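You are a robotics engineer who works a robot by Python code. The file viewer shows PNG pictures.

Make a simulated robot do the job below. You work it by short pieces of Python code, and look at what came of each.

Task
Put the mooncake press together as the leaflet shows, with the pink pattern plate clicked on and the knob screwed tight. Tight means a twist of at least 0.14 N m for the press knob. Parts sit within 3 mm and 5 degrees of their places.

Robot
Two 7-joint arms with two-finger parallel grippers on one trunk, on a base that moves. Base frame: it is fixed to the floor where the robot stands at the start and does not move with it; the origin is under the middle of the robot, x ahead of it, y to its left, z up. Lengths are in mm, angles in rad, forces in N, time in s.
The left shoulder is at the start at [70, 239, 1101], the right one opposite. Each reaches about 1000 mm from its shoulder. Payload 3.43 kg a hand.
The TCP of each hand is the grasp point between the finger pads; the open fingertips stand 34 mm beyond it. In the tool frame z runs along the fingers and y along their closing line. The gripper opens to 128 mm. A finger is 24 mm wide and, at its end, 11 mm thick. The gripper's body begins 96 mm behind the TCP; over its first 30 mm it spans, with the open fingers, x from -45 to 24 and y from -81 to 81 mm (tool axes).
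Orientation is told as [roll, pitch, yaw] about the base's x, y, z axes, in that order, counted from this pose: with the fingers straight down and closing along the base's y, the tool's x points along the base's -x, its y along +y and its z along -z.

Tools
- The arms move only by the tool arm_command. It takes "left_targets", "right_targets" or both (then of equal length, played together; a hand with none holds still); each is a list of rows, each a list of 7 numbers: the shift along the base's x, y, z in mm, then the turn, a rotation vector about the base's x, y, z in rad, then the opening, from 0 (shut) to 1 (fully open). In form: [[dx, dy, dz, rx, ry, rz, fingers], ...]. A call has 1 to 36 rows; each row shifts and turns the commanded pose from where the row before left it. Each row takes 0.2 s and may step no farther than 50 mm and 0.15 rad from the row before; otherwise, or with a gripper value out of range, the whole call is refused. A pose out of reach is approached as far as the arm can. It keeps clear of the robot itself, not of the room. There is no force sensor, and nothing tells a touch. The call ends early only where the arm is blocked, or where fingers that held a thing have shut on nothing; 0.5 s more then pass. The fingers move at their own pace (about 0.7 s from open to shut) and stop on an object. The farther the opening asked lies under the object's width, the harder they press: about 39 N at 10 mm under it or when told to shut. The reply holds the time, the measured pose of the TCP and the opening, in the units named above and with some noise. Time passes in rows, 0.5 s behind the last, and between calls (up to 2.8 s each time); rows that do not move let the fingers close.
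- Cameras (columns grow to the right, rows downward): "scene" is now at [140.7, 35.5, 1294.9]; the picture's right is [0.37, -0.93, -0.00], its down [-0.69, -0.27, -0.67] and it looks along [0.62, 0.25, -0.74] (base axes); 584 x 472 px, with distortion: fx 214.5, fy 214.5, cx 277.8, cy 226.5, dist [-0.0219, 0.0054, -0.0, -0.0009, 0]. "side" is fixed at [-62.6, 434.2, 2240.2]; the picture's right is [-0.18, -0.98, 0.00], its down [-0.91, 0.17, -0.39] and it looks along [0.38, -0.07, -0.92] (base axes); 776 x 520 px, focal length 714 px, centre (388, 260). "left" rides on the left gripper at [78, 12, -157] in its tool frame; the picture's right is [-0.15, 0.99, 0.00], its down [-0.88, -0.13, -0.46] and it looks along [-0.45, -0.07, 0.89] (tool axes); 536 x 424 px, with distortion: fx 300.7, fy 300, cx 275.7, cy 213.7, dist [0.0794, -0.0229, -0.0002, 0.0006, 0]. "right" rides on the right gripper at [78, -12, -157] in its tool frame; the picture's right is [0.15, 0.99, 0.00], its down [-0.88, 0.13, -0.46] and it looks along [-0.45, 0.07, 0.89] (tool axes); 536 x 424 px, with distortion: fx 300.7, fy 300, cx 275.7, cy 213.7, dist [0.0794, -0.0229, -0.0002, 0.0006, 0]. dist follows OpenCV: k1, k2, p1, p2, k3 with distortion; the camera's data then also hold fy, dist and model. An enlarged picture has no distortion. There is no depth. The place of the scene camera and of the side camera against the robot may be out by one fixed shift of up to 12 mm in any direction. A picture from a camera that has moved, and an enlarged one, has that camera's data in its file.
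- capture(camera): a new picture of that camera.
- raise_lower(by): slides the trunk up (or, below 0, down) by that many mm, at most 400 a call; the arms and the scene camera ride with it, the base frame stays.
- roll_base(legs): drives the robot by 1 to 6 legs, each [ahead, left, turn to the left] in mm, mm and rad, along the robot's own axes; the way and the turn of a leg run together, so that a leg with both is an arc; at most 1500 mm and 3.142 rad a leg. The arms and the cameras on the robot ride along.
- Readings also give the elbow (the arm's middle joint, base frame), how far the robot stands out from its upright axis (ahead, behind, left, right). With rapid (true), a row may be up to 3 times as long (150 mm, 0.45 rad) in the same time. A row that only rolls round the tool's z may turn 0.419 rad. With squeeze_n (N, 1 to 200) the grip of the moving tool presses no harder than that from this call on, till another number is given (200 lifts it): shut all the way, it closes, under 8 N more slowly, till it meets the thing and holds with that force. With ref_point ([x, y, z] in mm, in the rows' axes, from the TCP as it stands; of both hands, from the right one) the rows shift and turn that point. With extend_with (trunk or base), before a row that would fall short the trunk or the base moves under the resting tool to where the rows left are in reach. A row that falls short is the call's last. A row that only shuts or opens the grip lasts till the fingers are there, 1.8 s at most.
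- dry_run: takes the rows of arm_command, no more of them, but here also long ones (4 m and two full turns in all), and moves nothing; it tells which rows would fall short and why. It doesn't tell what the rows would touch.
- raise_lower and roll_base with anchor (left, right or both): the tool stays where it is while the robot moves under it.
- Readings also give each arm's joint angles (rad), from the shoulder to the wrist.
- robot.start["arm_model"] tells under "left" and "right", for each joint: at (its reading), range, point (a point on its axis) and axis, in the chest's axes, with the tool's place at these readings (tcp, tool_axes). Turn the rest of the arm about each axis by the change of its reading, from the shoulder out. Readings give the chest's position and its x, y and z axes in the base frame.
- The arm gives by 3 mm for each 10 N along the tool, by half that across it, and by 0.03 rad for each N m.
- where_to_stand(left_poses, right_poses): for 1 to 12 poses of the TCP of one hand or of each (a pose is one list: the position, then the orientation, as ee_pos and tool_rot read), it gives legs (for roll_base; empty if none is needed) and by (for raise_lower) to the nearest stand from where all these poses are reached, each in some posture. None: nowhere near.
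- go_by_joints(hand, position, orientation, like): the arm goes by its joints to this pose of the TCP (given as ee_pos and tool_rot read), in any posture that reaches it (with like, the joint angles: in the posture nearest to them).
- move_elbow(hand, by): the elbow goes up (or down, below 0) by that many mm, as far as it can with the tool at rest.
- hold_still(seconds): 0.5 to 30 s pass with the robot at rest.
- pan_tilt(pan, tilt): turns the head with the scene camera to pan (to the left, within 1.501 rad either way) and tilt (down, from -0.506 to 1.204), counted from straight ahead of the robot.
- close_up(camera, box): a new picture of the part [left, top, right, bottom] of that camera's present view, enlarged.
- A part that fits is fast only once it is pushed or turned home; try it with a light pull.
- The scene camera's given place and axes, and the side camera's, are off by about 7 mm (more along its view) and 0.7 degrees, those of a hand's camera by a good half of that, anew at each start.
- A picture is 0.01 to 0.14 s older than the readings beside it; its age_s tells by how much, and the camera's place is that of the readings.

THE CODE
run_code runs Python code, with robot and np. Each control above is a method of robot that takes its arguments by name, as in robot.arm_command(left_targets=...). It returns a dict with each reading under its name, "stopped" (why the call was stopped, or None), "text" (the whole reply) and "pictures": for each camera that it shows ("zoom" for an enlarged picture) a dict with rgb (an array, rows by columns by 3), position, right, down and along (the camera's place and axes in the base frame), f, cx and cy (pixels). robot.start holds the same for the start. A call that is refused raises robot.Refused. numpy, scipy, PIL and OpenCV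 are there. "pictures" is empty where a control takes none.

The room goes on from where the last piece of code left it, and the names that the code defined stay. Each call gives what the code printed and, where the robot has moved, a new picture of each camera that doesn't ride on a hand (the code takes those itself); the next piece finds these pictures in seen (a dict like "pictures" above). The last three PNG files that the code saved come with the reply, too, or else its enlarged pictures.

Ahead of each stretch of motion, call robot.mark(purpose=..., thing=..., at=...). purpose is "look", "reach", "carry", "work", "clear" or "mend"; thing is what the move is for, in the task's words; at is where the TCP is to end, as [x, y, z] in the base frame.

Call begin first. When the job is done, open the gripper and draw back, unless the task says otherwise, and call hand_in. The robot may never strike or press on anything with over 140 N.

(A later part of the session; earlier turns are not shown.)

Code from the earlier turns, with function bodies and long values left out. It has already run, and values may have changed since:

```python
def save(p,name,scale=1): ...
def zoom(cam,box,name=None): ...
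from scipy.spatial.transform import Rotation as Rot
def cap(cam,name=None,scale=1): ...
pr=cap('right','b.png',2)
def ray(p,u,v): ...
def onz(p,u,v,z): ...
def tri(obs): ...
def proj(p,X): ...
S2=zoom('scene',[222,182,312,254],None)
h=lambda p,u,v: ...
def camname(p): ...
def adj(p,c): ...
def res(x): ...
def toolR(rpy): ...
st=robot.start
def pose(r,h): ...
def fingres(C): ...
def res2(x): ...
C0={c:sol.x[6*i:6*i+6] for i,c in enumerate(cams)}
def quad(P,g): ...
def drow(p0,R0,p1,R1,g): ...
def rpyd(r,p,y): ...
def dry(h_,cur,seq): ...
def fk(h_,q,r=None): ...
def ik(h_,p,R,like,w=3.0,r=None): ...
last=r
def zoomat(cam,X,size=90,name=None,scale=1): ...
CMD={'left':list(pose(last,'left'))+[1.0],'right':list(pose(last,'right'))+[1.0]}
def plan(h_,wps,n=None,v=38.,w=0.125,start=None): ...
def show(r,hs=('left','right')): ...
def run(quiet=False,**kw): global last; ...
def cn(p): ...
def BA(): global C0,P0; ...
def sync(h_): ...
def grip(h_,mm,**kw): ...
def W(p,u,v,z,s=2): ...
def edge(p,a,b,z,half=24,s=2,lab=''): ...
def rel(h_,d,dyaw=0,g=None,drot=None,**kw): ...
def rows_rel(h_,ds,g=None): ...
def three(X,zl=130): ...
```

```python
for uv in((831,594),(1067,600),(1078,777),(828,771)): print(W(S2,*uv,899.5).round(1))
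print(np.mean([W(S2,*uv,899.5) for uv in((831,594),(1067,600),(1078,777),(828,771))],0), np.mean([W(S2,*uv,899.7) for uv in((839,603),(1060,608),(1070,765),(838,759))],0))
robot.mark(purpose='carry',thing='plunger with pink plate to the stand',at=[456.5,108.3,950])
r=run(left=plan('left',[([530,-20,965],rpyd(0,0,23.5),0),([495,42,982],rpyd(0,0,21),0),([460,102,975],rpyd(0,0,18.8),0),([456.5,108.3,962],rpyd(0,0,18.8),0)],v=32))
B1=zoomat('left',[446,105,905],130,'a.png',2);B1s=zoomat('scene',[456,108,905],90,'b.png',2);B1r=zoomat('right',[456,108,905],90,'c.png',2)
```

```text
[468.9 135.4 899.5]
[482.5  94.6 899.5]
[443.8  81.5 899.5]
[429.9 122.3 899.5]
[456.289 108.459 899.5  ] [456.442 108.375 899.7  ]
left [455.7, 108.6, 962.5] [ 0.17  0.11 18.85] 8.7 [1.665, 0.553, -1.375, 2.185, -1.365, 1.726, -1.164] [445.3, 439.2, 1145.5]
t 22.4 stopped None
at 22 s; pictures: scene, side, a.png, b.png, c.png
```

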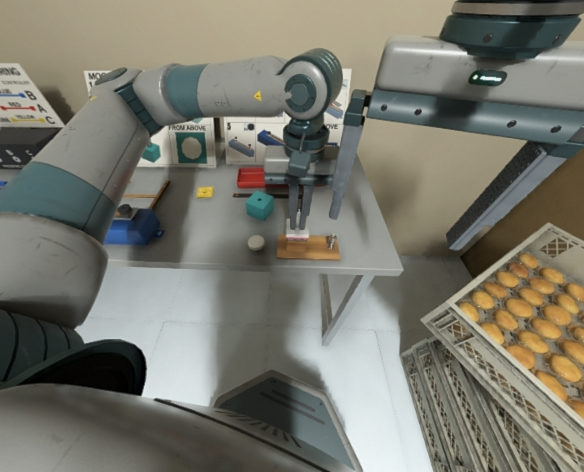

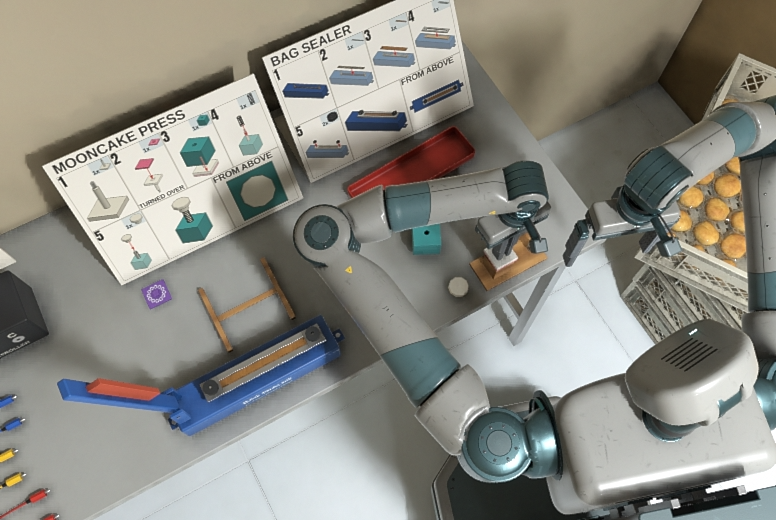

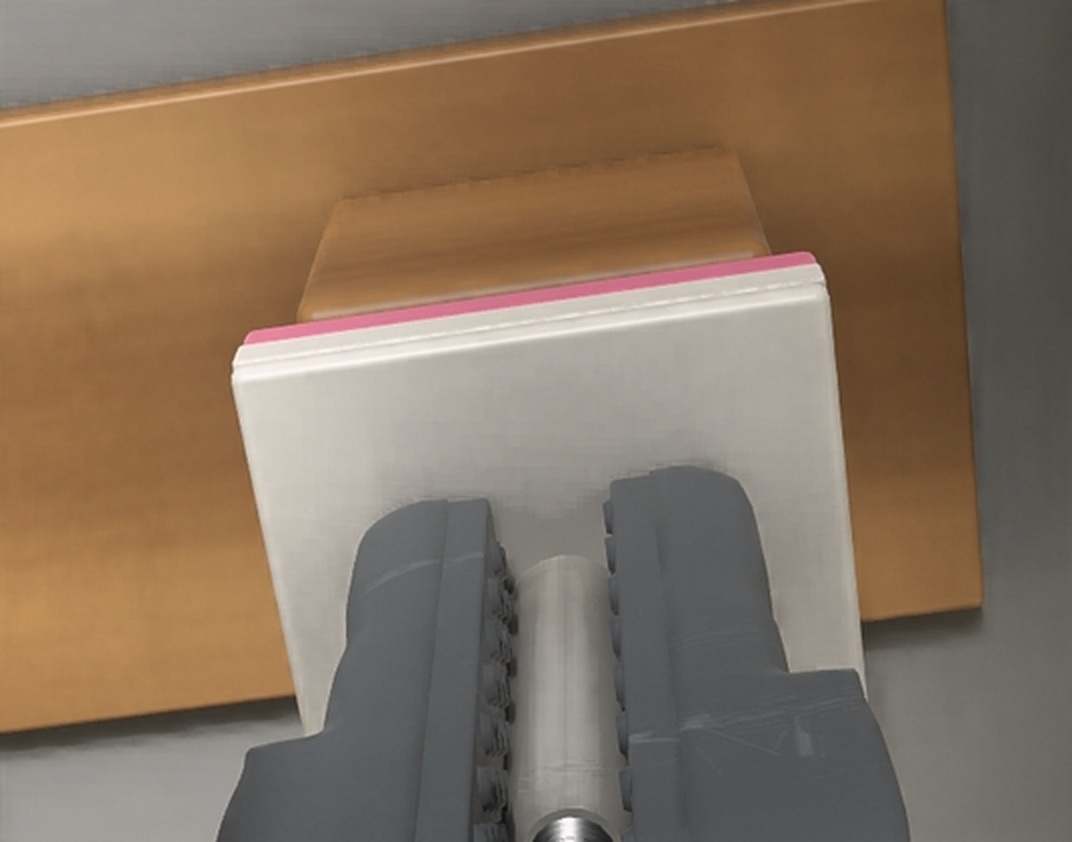

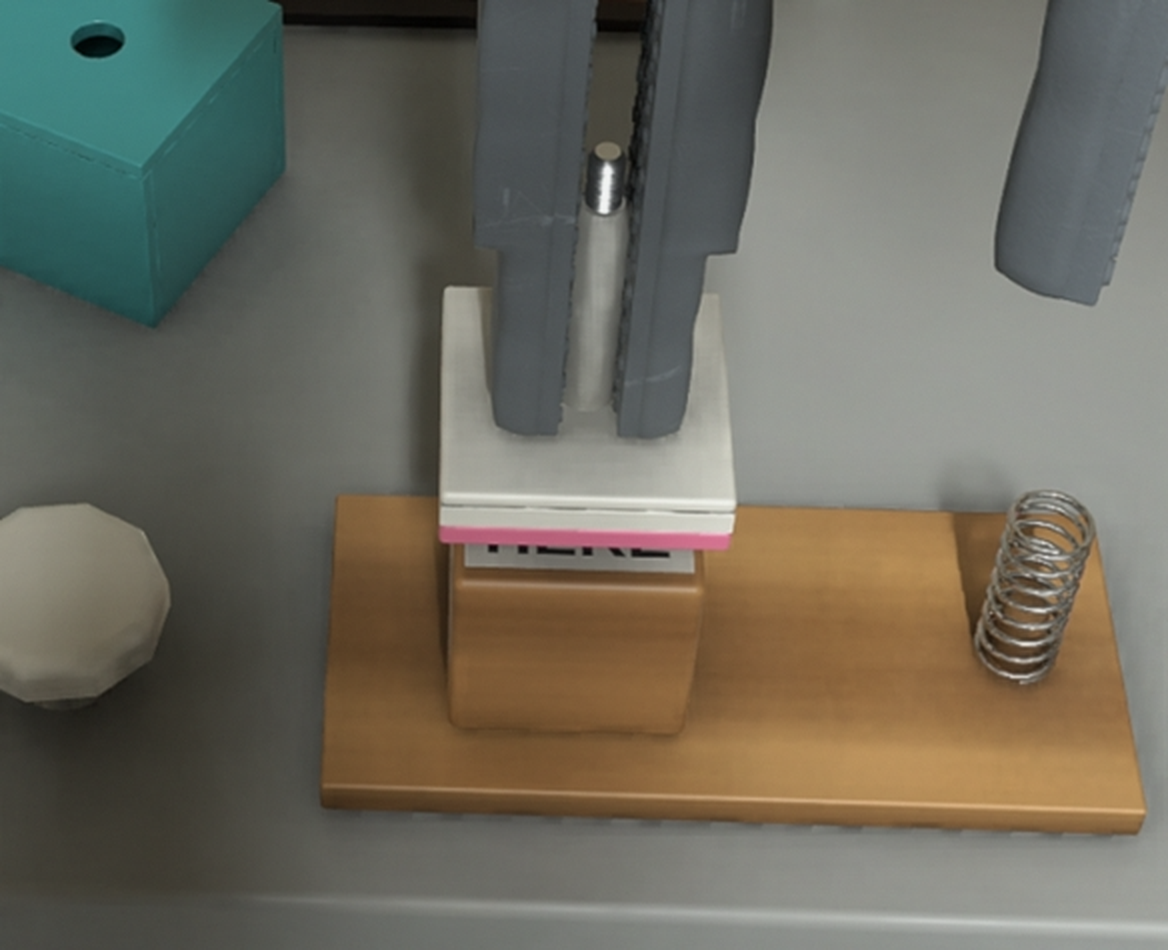

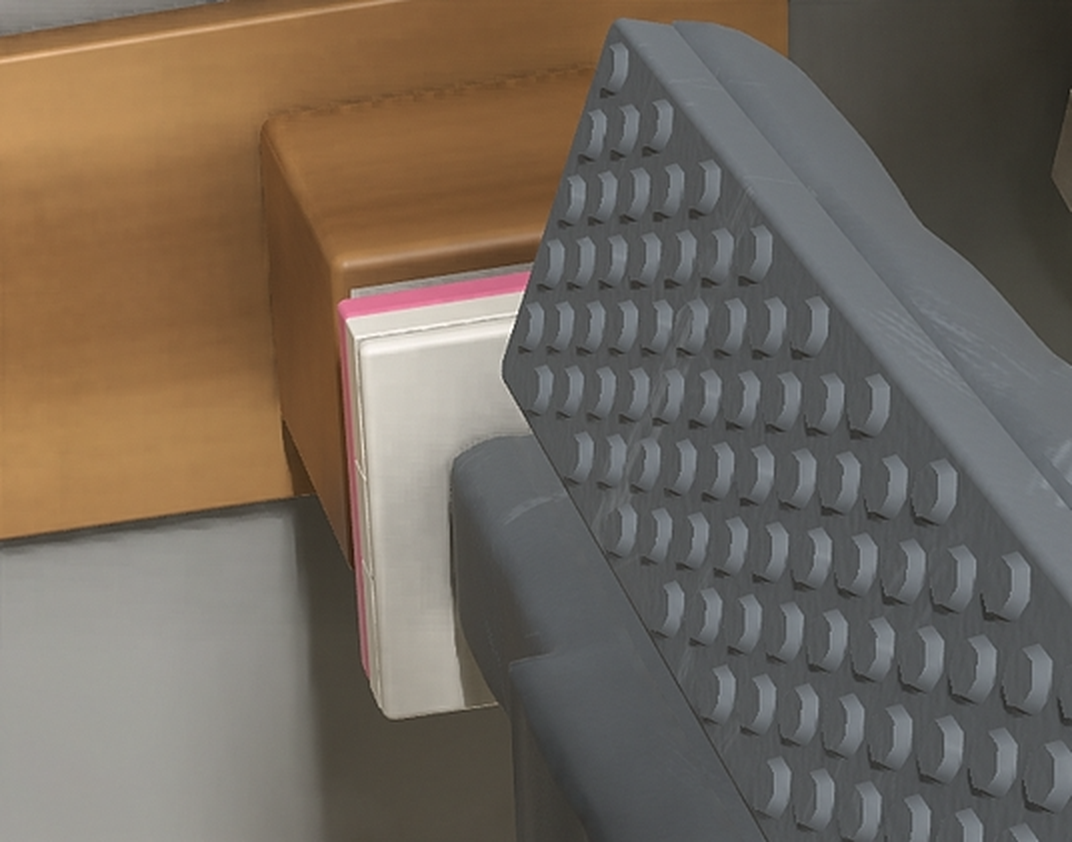

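```python
a,ya=edge(B1,(249,330),(812,251),912.5,lab='plate')
b,yb=edge(B1,(336,200),(737,145),854.6,half=21.5,lab='post foot')
b2,_=edge(B1,(297,320),(771,253),898.5,half=21.5,lab='post top')
c,yc=edge(B1s,(730,549),(440,543),912.5,lab='S plate'); d,yd=edge(B1s,(695,573),(464,567),899.7,half=18,lab='S label')
off=np.clip(((b+b2)/2-a)*0.6+(d-c)*0.4,-1.5,1.5); print(off)
r=run(left=rows_rel('left',[[off[0]*.7,off[1]*.7,-6],[0,0,-4.5],[0,0,-2.5]]))
print(CMD['left'][0])
B2s=zoomat('scene',[456,108,905],90,'b.png',2)
```

```text
plate centre [455.47 109.71 912.5 ] yaw 18.6 len 48.03
post foot centre [455.65 109.74 854.6 ] yaw 18.24 len 42.81
post top centre [456.31 109.84 898.5 ] yaw 18.65 len 43.14
S plate centre [457.51 108.89 912.5 ] yaw 19.24 len 48.97
S label centre [456.5  108.47 899.7 ] yaw 18.87 len 40.07
[-0.099 -0.123 -1.5  ]
left [456.0, 108.4, 951.2] [ 0.34 -0.06 18.74] 8.7 [1.642, 0.555, -1.388, 2.194, -1.393, 1.716, -1.162] [446.0, 439.8, 1134.5]
t 23.2 stopped None
[456.431 108.214 949.   ]
at 23 s; pictures: scene, side, b.png
```

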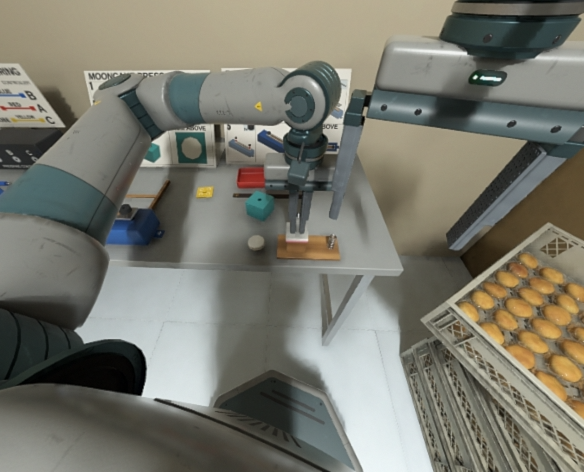

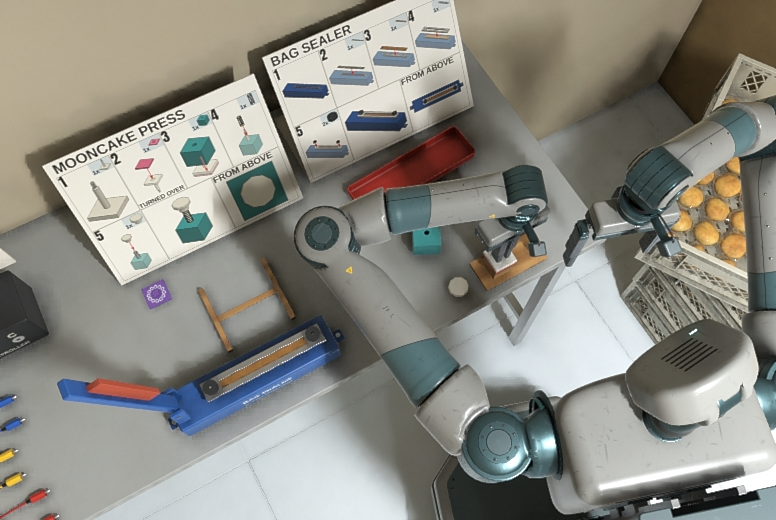

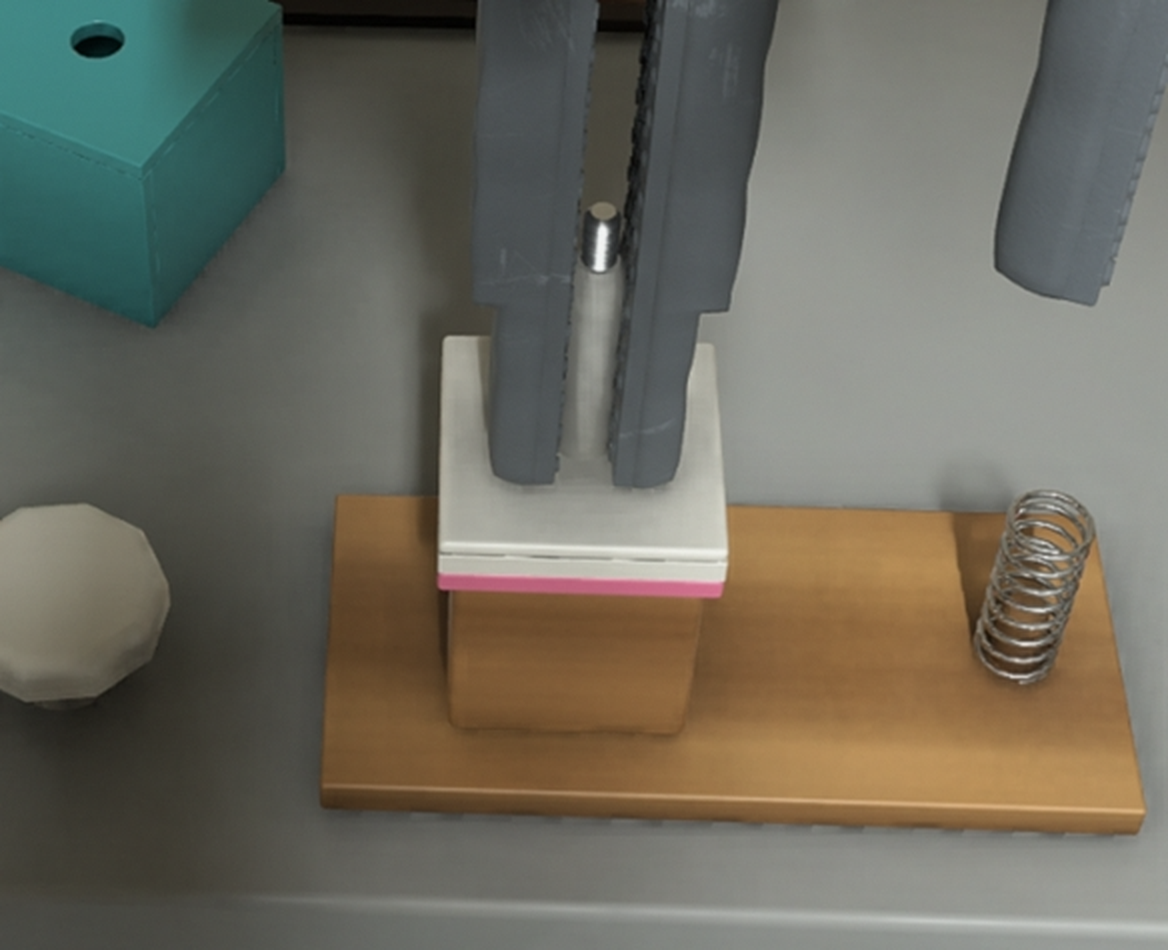

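```python
robot.mark(purpose='clear',thing='plunger',at=[456,108,952])
r=run(left=rows_rel('left',[[0,0,2],[0,0,0]],g=36))
B3=zoomat('left',[456,108,925],140,'a.png',2)
robot.mark(purpose='reach',thing='sleeve',at=[541.9,240.9,907])
r=run(left=plan('left',[([474,114,961],rpyd(0,0,18.8),46),([497,125,968],rpyd(0,0,16),56),([536,218,968],rpyd(0,0,-4),78),([541.9,240.9,945],rpyd(0,0,-8.3),78)],v=32))
B4=zoomat('left',[541.9,240.9,885],150,'b.png',2)
B4s=zoomat('scene',[456,108,925],90,'c.png',2)
```

```text
left [456.1, 108.9, 951.4] [ 0.23  0.06 18.74] 35.4 [1.644, 0.555, -1.386, 2.194, -1.391, 1.717, -1.164] [446.0, 439.8, 1134.5]
t 23.8 stopped None
left [541.3, 241.2, 944.5] [ 0.23  0.23 -8.31] 77.7 [1.613, 0.817, -1.391, 1.993, -1.461, 1.754, -2.105] [383.1, 533.3, 1121.1]
t 25.8 stopped None
at 26 s; pictures: scene, side, a.png, b.png, c.png
```

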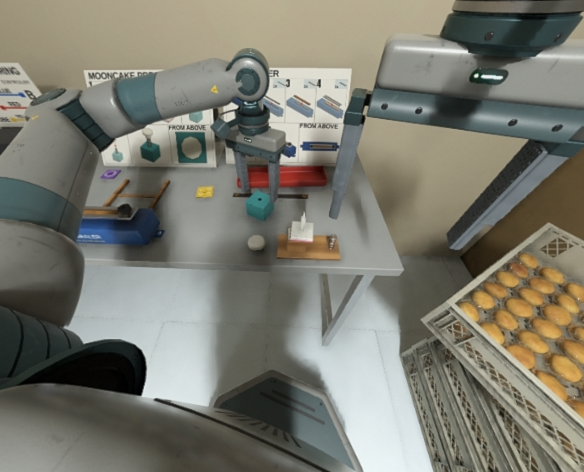

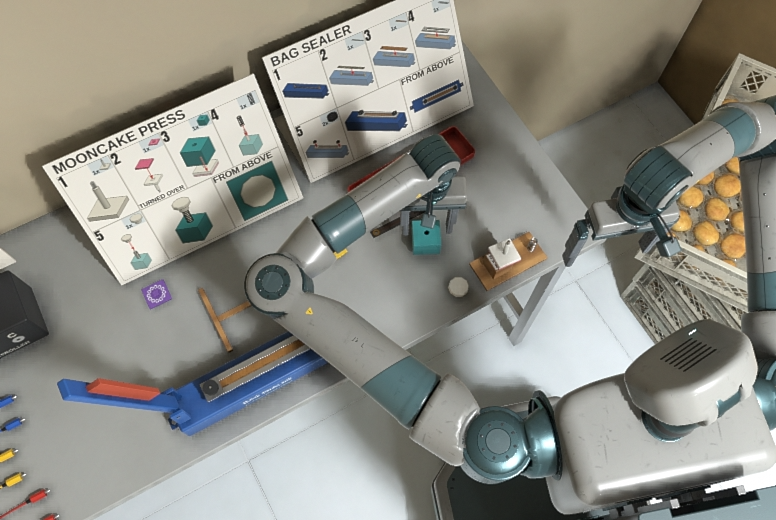

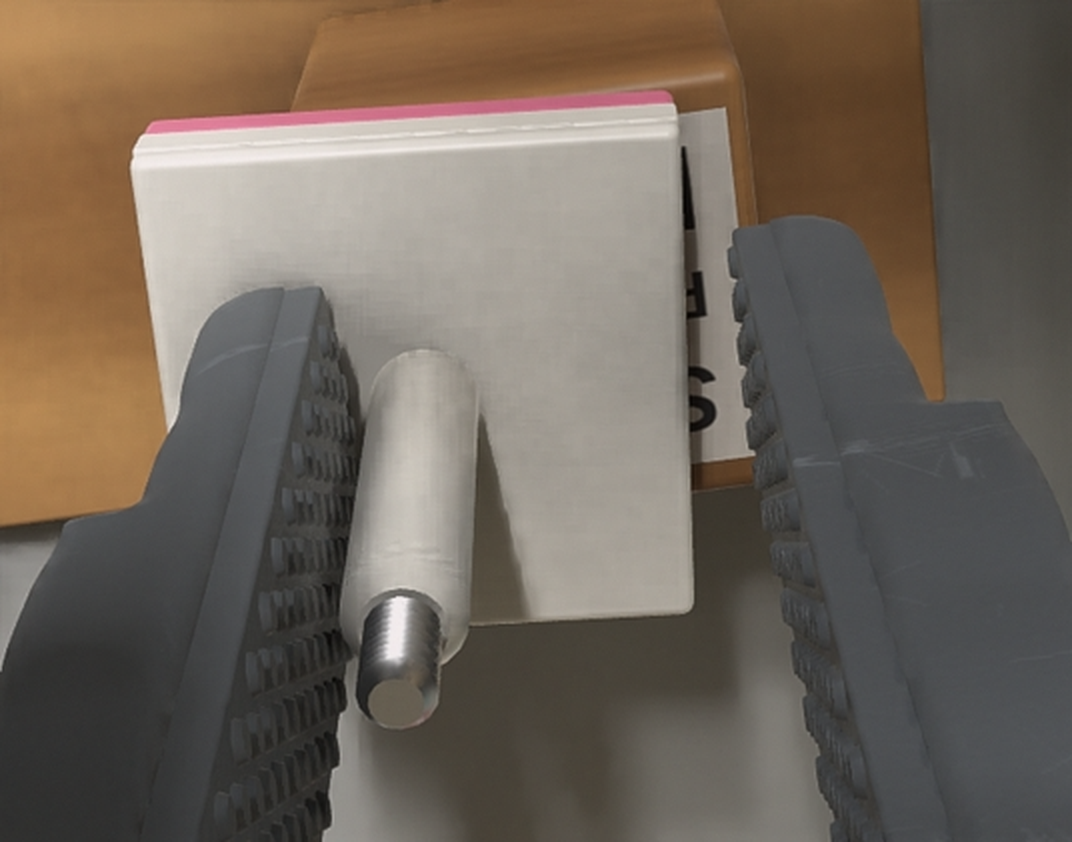

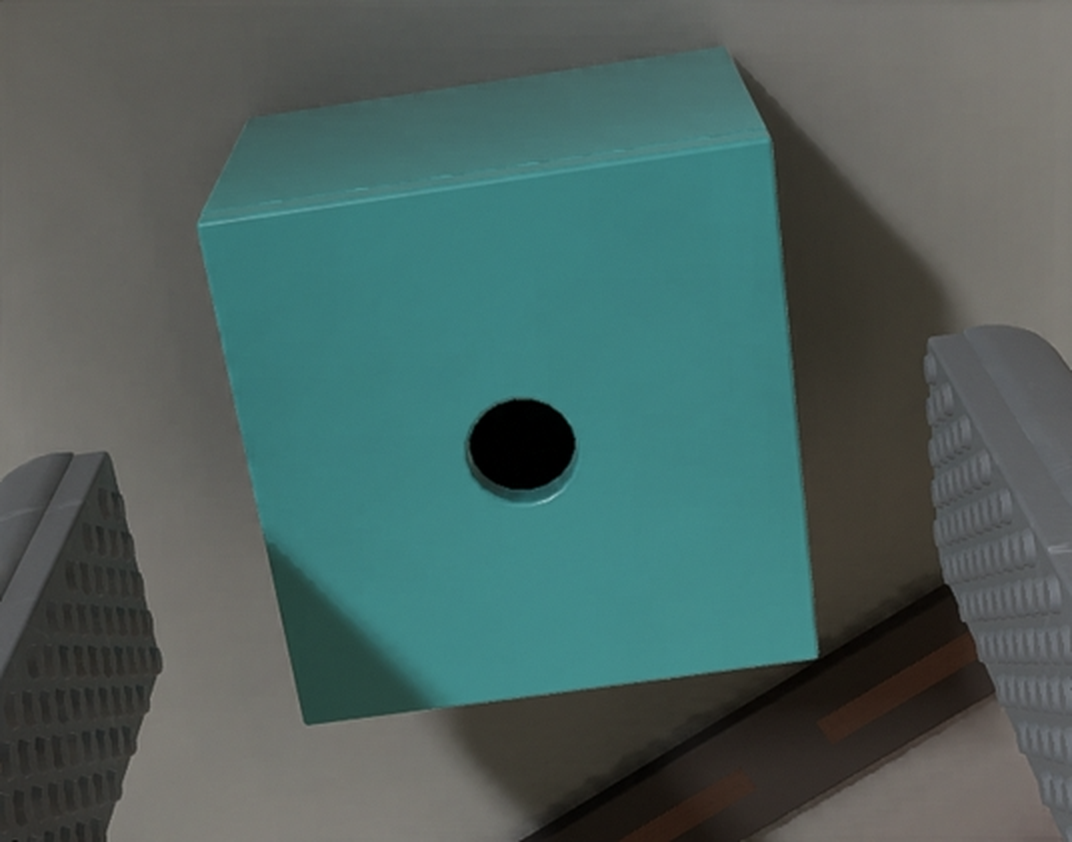

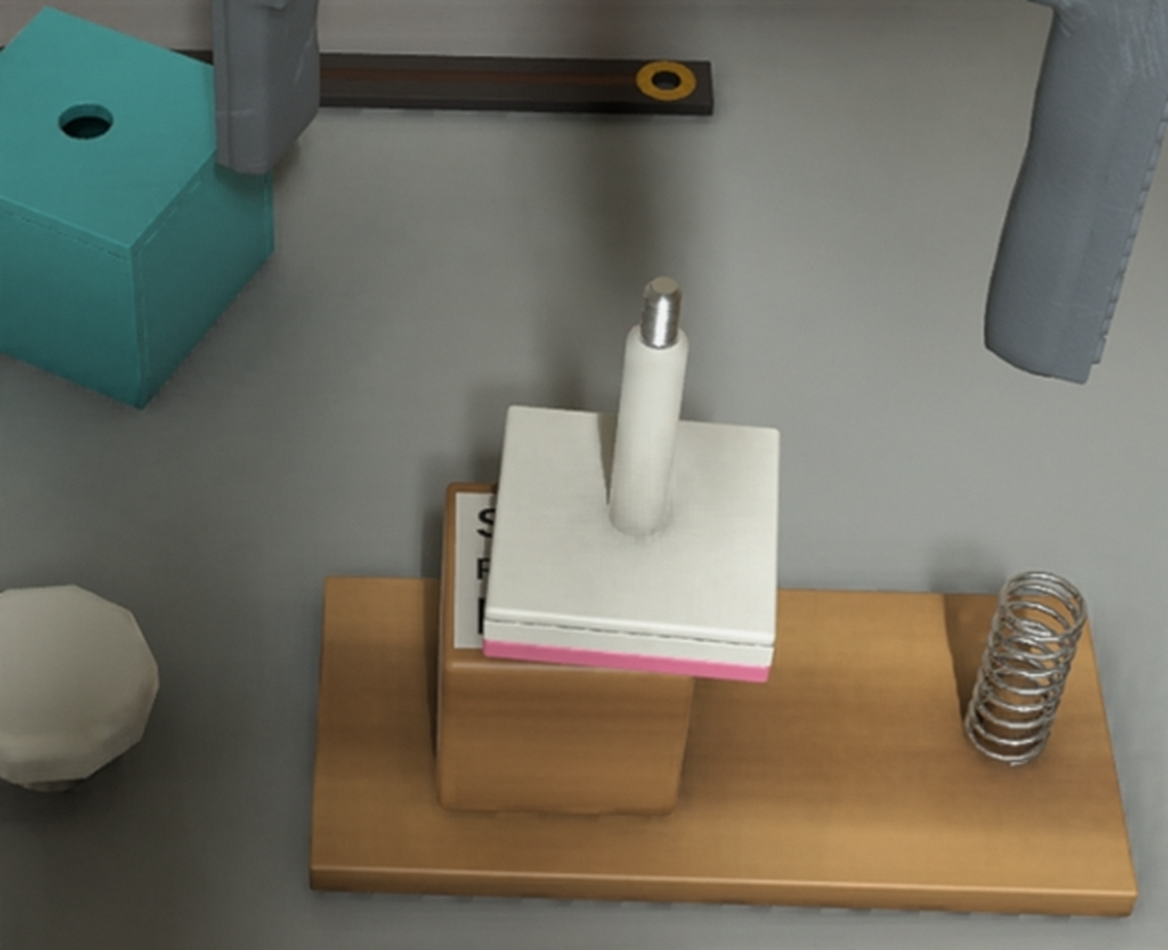

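```python
def quadz(p,uvs,z,s=2,lab=''):
    Q=np.array([W(p,u,v,z,s) for u,v in uvs]); e=np.roll(Q,-1,0)-Q
    print(lab,Q.mean(0).round(2),np.linalg.norm(e,axis=1).round(2),((np.degrees(np.arctan2(e[:,1],e[:,0]))+45)%90-45).round(2)); return Q
for z in (895,897): quadz(B4,[(198,226),(773,141),(819,657),(305,725)],z,lab='sleeve')
print(W(B4,522,451,896), np.linalg.norm(W(B4,464,456,896)-W(B4,579,446,896)))
edge(B4,(252,118),(724,46),848,half=28.2,lab='sleeve foot')
quadz(B4s,[(509,405),(779,428),(775,636),(485,609)],914.1,lab='plunger')
print(W(B4s,663,284,970.3), W(B3,397,703,970.3))
edge(B3,(131,166),(678,131),914.1,half=24.2,lab='plunger'); print(W(B3,693,613,914.1))
B4d=zoomat('side',[459,98,925],130,'a.png',1.5)
B4r=zoomat('right',[459,98,925],90,'b.png',2)
```

```text
sleeve [541.41 239.4  895.  ] [56.73 56.18 56.7  56.24] [-8.19 -8.25 -8.12 -8.22]
sleeve [540.68 239.6  897.  ] [56.18 55.64 56.16 55.7 ] [-8.19 -8.25 -8.12 -8.22]
[540.888 239.38  896.   ] 11.88037410584699
sleeve foot centre [541.12 239.55 848.  ] yaw -8.11 len 55.89
plunger [461.15  98.17 914.1 ] [48.39 47.85 48.71 47.76] [14.01 14.03 13.9  13.65]
[461.061  98.313 970.3  ] [459.739  98.439 970.3  ]
plunger centre [460.82  98.63 914.1 ] yaw 14.07 len 47.97
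[477.788 127.454 914.1  ]
at 26 s; pictures: a.png, b.png
```

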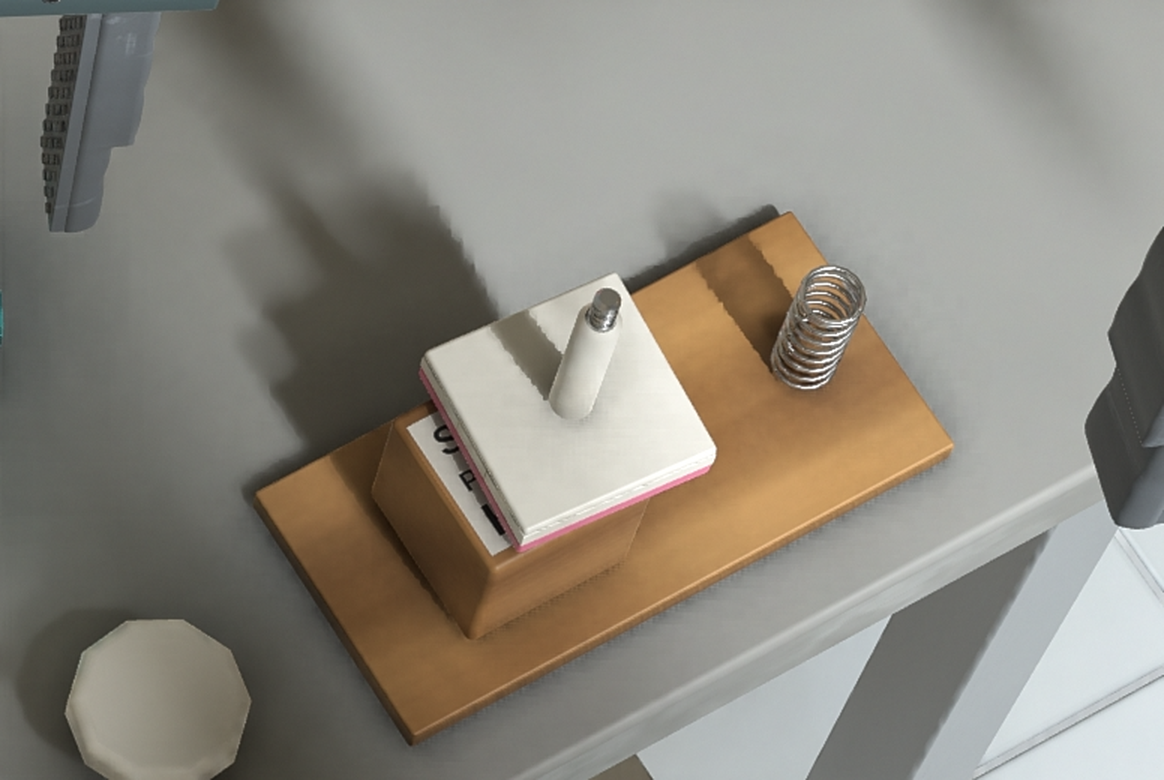

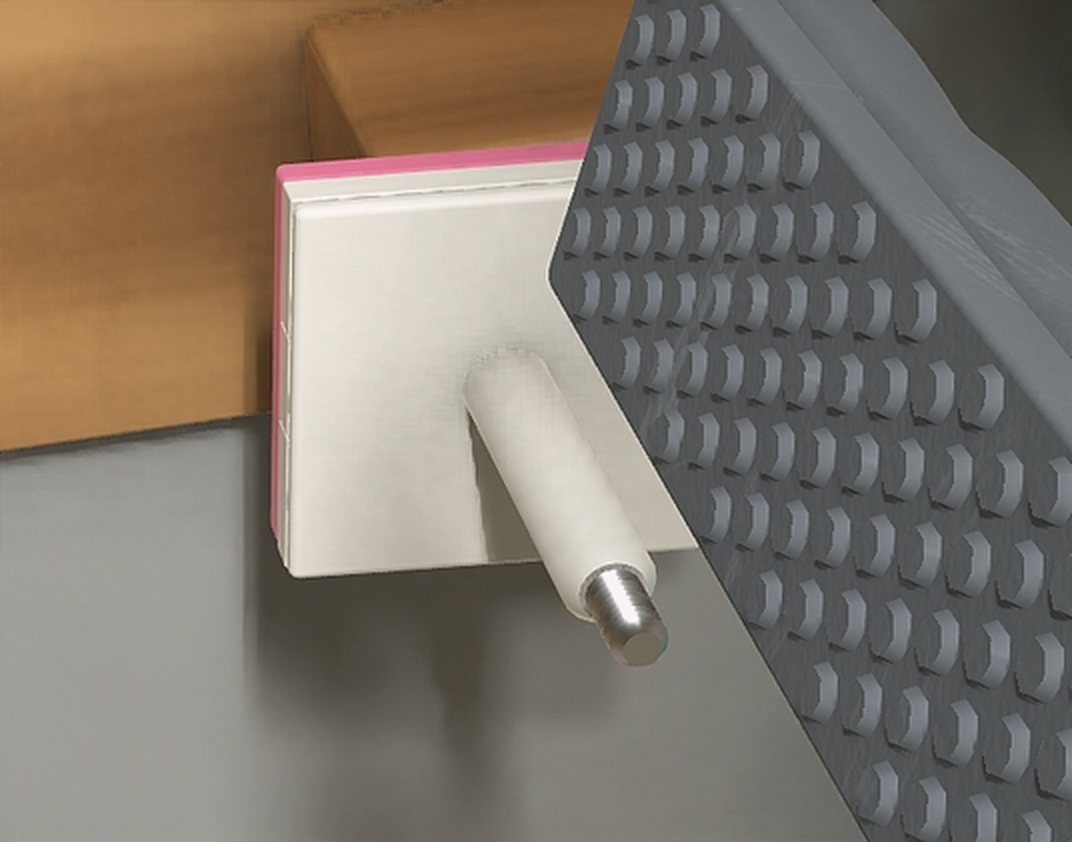

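```python
r=run(left=plan('left',[([541.3,239.6,906],rpyd(0,0,-8.2),70)],n=3),quiet=True)
r=grip('left',44)
C1=zoomat('left',[541,239.5,885],170,'a.png',2)
sc=adj(st['pictures']['scene'],C0['scene']); prr=adj(pr,C0['right']); sd=adj(st['pictures']['side'],C0['side'])
print('crate corner',tri([(sc,421,319),(prr,149.3,150.8)]),tri([(sc,547,222),(sd,741,54)]))
print('room corner',onz(sc,460,256,0),onz(sd,658,82,0),'wall foot',onz(sd,705,120,0),onz(sc,478,278,0))
print('table corner',onz(sc,402,268,848),onz(sc,357,165,848))
pr2=cap('right','b.png',1.5)
```

```text
left [540.5, 240.6, 907.3] [ 0.11  0.23 -8.31] 56.1 [1.546, 0.826, -1.414, 2.012, -1.527, 1.707, -2.103] [379.5, 535.3, 1099.3]
t 27.3 stopped None
crate corner (array([ 516.177, -302.603,  590.363]), [0.4, 0.4]) (array([ 972.692, -691.39 ,  721.637]), [1.1, 1.1])
room corner [1408.239 -880.805    0.   ] [1397.928 -870.644    0.   ] wall foot [1203.489 -985.488    0.   ] [1252.261 -963.651    0.   ]
table corner [ 487.049 -143.163  848.   ] [889.599   7.655 848.   ]
at 27 s; pictures: scene, side, a.png, b.png
```

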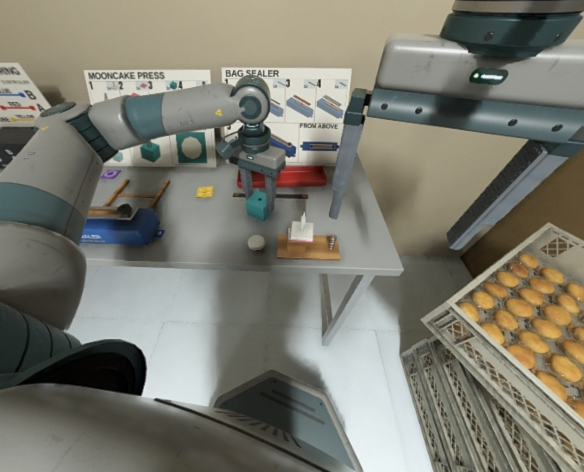

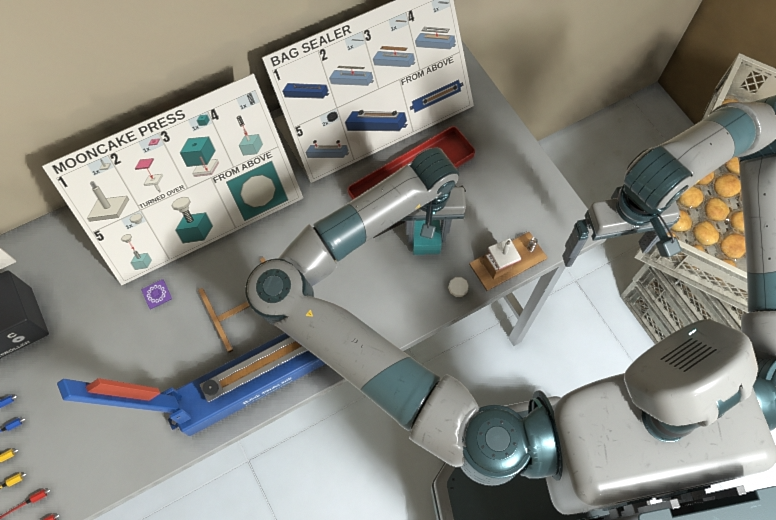

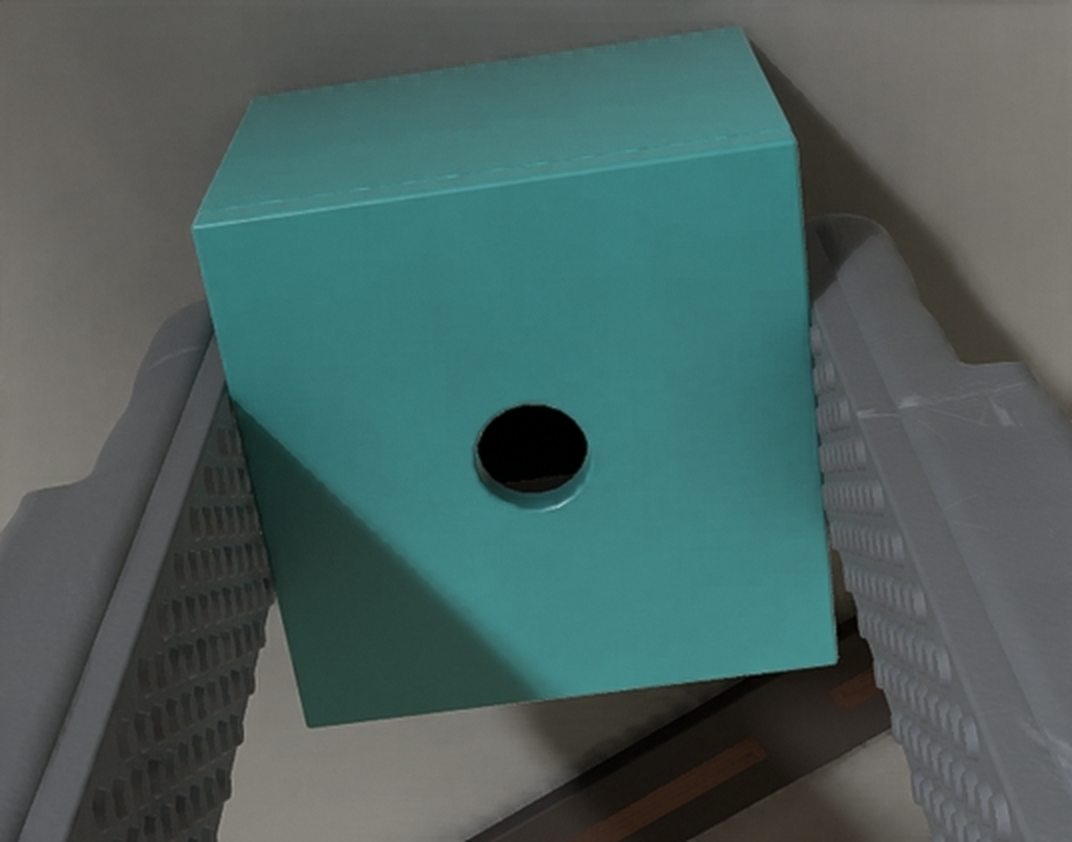

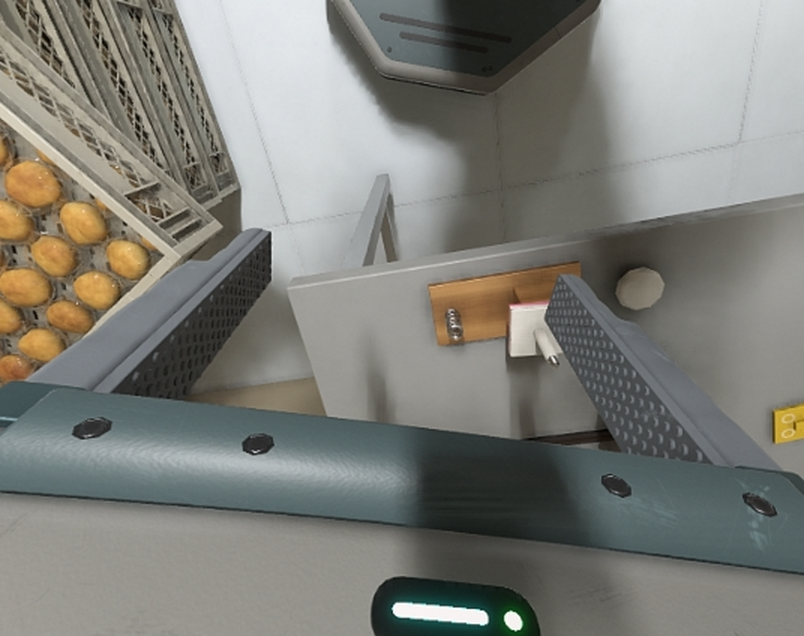

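```python
Q=quadz(C1,[(191,229),(798,142),(837,663),(308,727)],896,lab='sleeve'); t,R=pose(last,'left'); SLT=R.T@(Q.mean(0)-t); print('sleeve top in tool',SLT)
RR=rpyd(0,66,-71.4); tz=RR[:,2]
SP=np.array([483.5,27.8,881.]); spg=SP-22*tz
sync('right')
R0r=CMD['right'][1]; rv=Rot.from_matrix(RR@R0r.T).as_rotvec()
Rmid=Rot.from_rotvec(rv*0.87).as_matrix()@R0r
pr_=plan('right',[([503,-66,950],Rmid,50),(spg-48*tz,RR,44)],n=17)
pl_=plan('left',[([539,236,960],rpyd(0,0,-7),44),([505,175,1032],rpyd(0,0,4),44),([465,106,1046],rpyd(0,0,13),44),([460.6,98.5,1038],rpyd(0,0,14),44)],n=17)
print(np.linalg.norm(np.array(pr_[0])[:,3:6],axis=1).max(),np.linalg.norm(np.array(pr_[0])[:,:3],axis=1).max())
d=robot.dry_run(left_targets=pl_[0],right_targets=pr_[0])['text'];print(d)
if 'every row' in d:
    robot.mark(purpose='carry',thing='sleeve over the plunger',at=[460.6,98.5,1038])
    r=run(left=pl_,right=pr_)
    C2=zoomat('left',[445,95,940],170,'a.png',2);C2s=zoomat('scene',[460,98,965],100,'b.png',2);C2r=zoomat('right',[460,98,950],200,'c.png',2)
```

```text
sleeve [540.   239.48 896.  ] [56.05 55.39 55.67 55.21] [-8.19 -8.46 -8.38 -8.06]
sleeve top in tool [ 0.289 -1.201 11.299]
0.10841700011964359 22.970656057840642
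every row is in reach
left [460.9, 99.0, 1038.8] [ 0.17  0.06 13.87] 56.1 [1.874, 0.531, -1.422, 2.087, -1.192, 1.7, -1.302] [432.7, 432.9, 1222.1]
right [503.5, -34.0, 911.0] [ -0.8   65.78 -72.25] 43.9 [1.086, 0.756, -1.14, 1.892, -0.948, 1.033, -1.044] [371.8, -509.6, 959.2]
t 32.0 stopped None
at 32 s; pictures: scene, side, a.png, b.png, c.png
```

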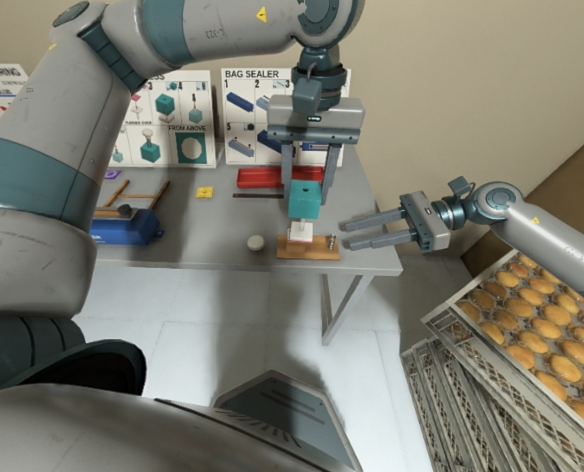

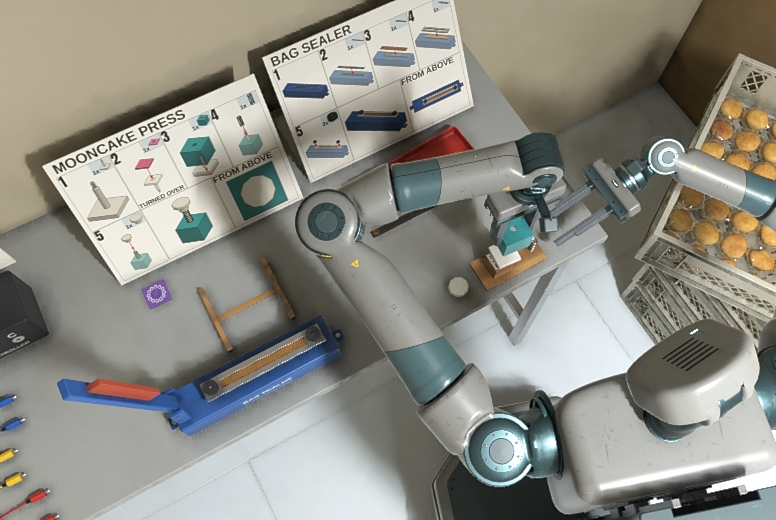

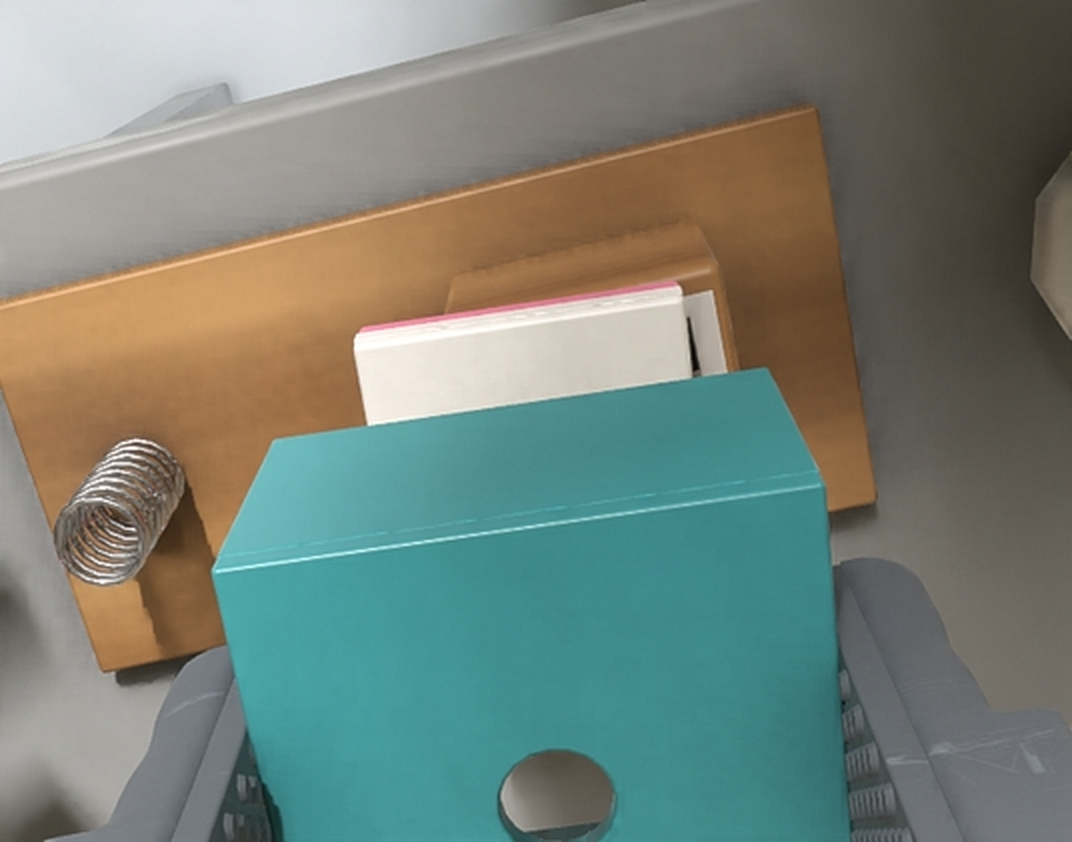

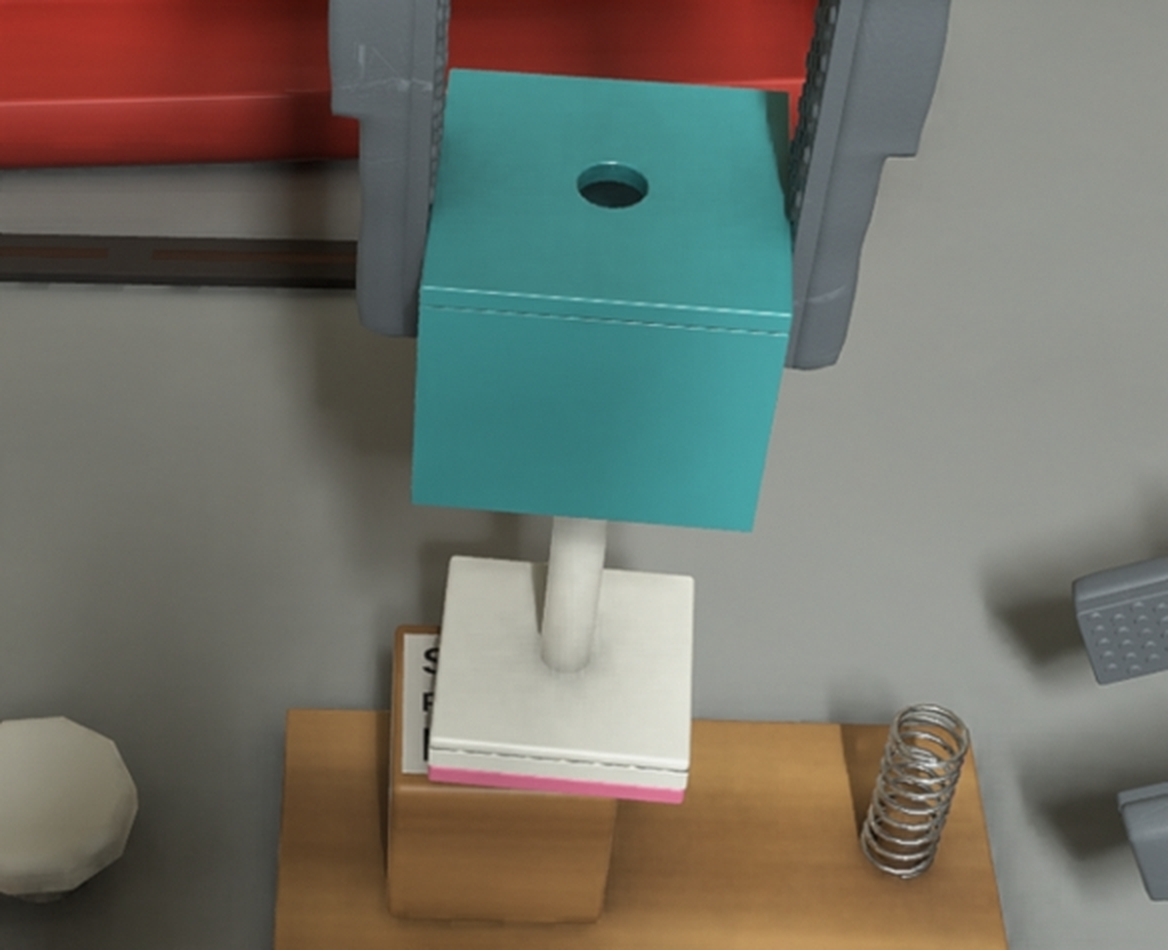

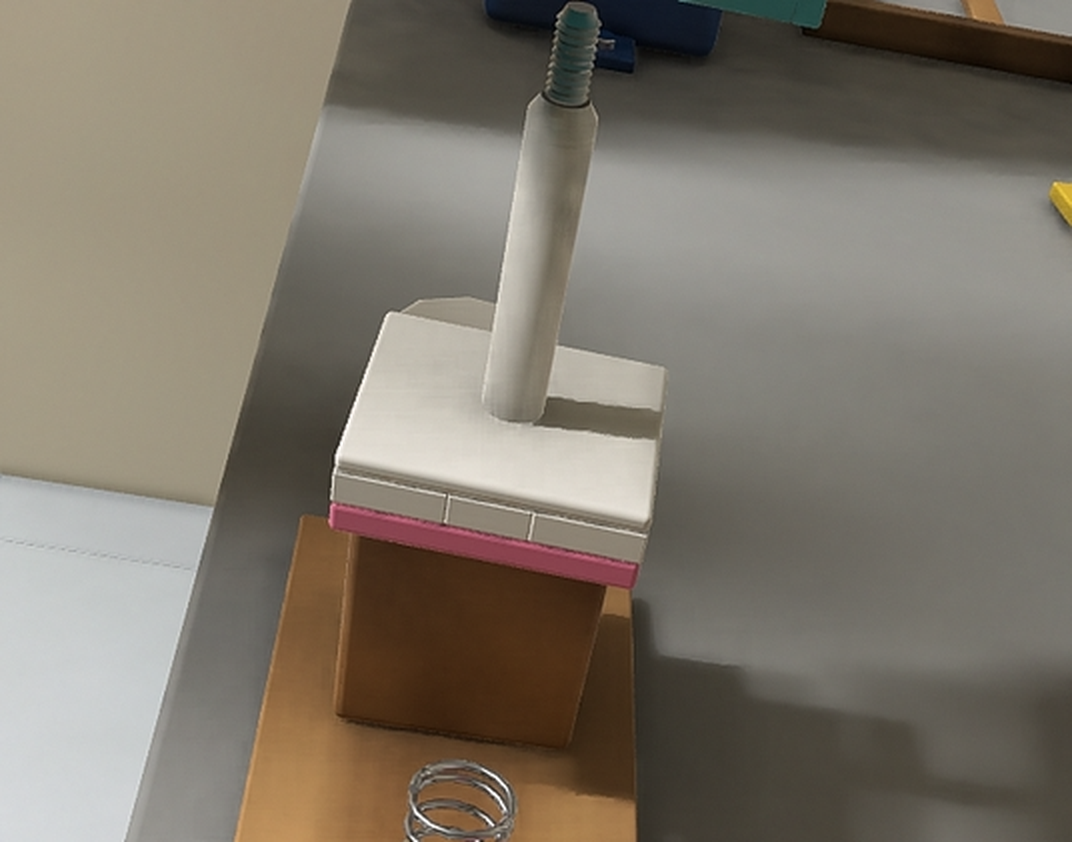

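```python
a,ya=edge(C2,(274,440),(767,367),979.5,half=28,lab='sleeve foot')
a2,_=edge(C2,(212,573),(825,484),1027.3,half=28,lab='sleeve top')
b,yb=edge(C2,(354,346),(684,300),914.1,half=24.2,lab='plunger')
c=quadz(C2s,[(451,69),(789,94),(793,316),(421,287)],1027.3,lab='S sleeve').mean(0)
d=quadz(C2s,[(451,556),(694,577),(691,764),(430,740)],914.1,lab='S plunger').mean(0)
quadz(C2r,[(388,311),(667,368),(649,523),(334,461)],914.1,lab='R plunger')
off=np.clip(b-(a+a2)/2,-2,2); print(off,d-c)
r=run(left=rel('left',[off[0],off[1],-50],np.clip(yb-ya,-1,1),n=4))
C3=zoomat('left',[455,97,945],190,'a.png',2);C3s=zoomat('scene',[460,98,935],90,'b.png',2);C3r=zoomat('right',[460,98,935],160,'c.png',2)
```

```text
sleeve foot centre [461.32  98.77 979.5 ] yaw 13.92 len 56.58
sleeve top centre [ 461.25   98.92 1027.3 ] yaw 14.02 len 56.52
plunger centre [461.7   97.39 914.1 ] yaw 13.28 len 48.3
S sleeve [ 462.03   99.33 1027.3 ] [56.59 56.15 56.76 56.54] [13.36 14.11 13.75 13.93]
S plunger [460.82  97.98 914.1 ] [48.54 47.85 48.85 47.92] [13.86 14.26 13.94 13.89]
R plunger [461.22 100.35 914.1 ] [48.13 49.44 48.11 49.93] [13.94 13.91 14.53 13.93]
[ 0.416 -1.452 -2.   ] [  -1.212   -1.356 -113.2  ]
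left [461.0, 98.3, 988.2] [ 0.34  0.06 13.46] 56.1 [1.791, 0.534, -1.463, 2.138, -1.292, 1.658, -1.288] [442.0, 434.8, 1192.7]
t 33.3 stopped None
at 33 s; pictures: scene, side, a.png, b.png, c.png
```

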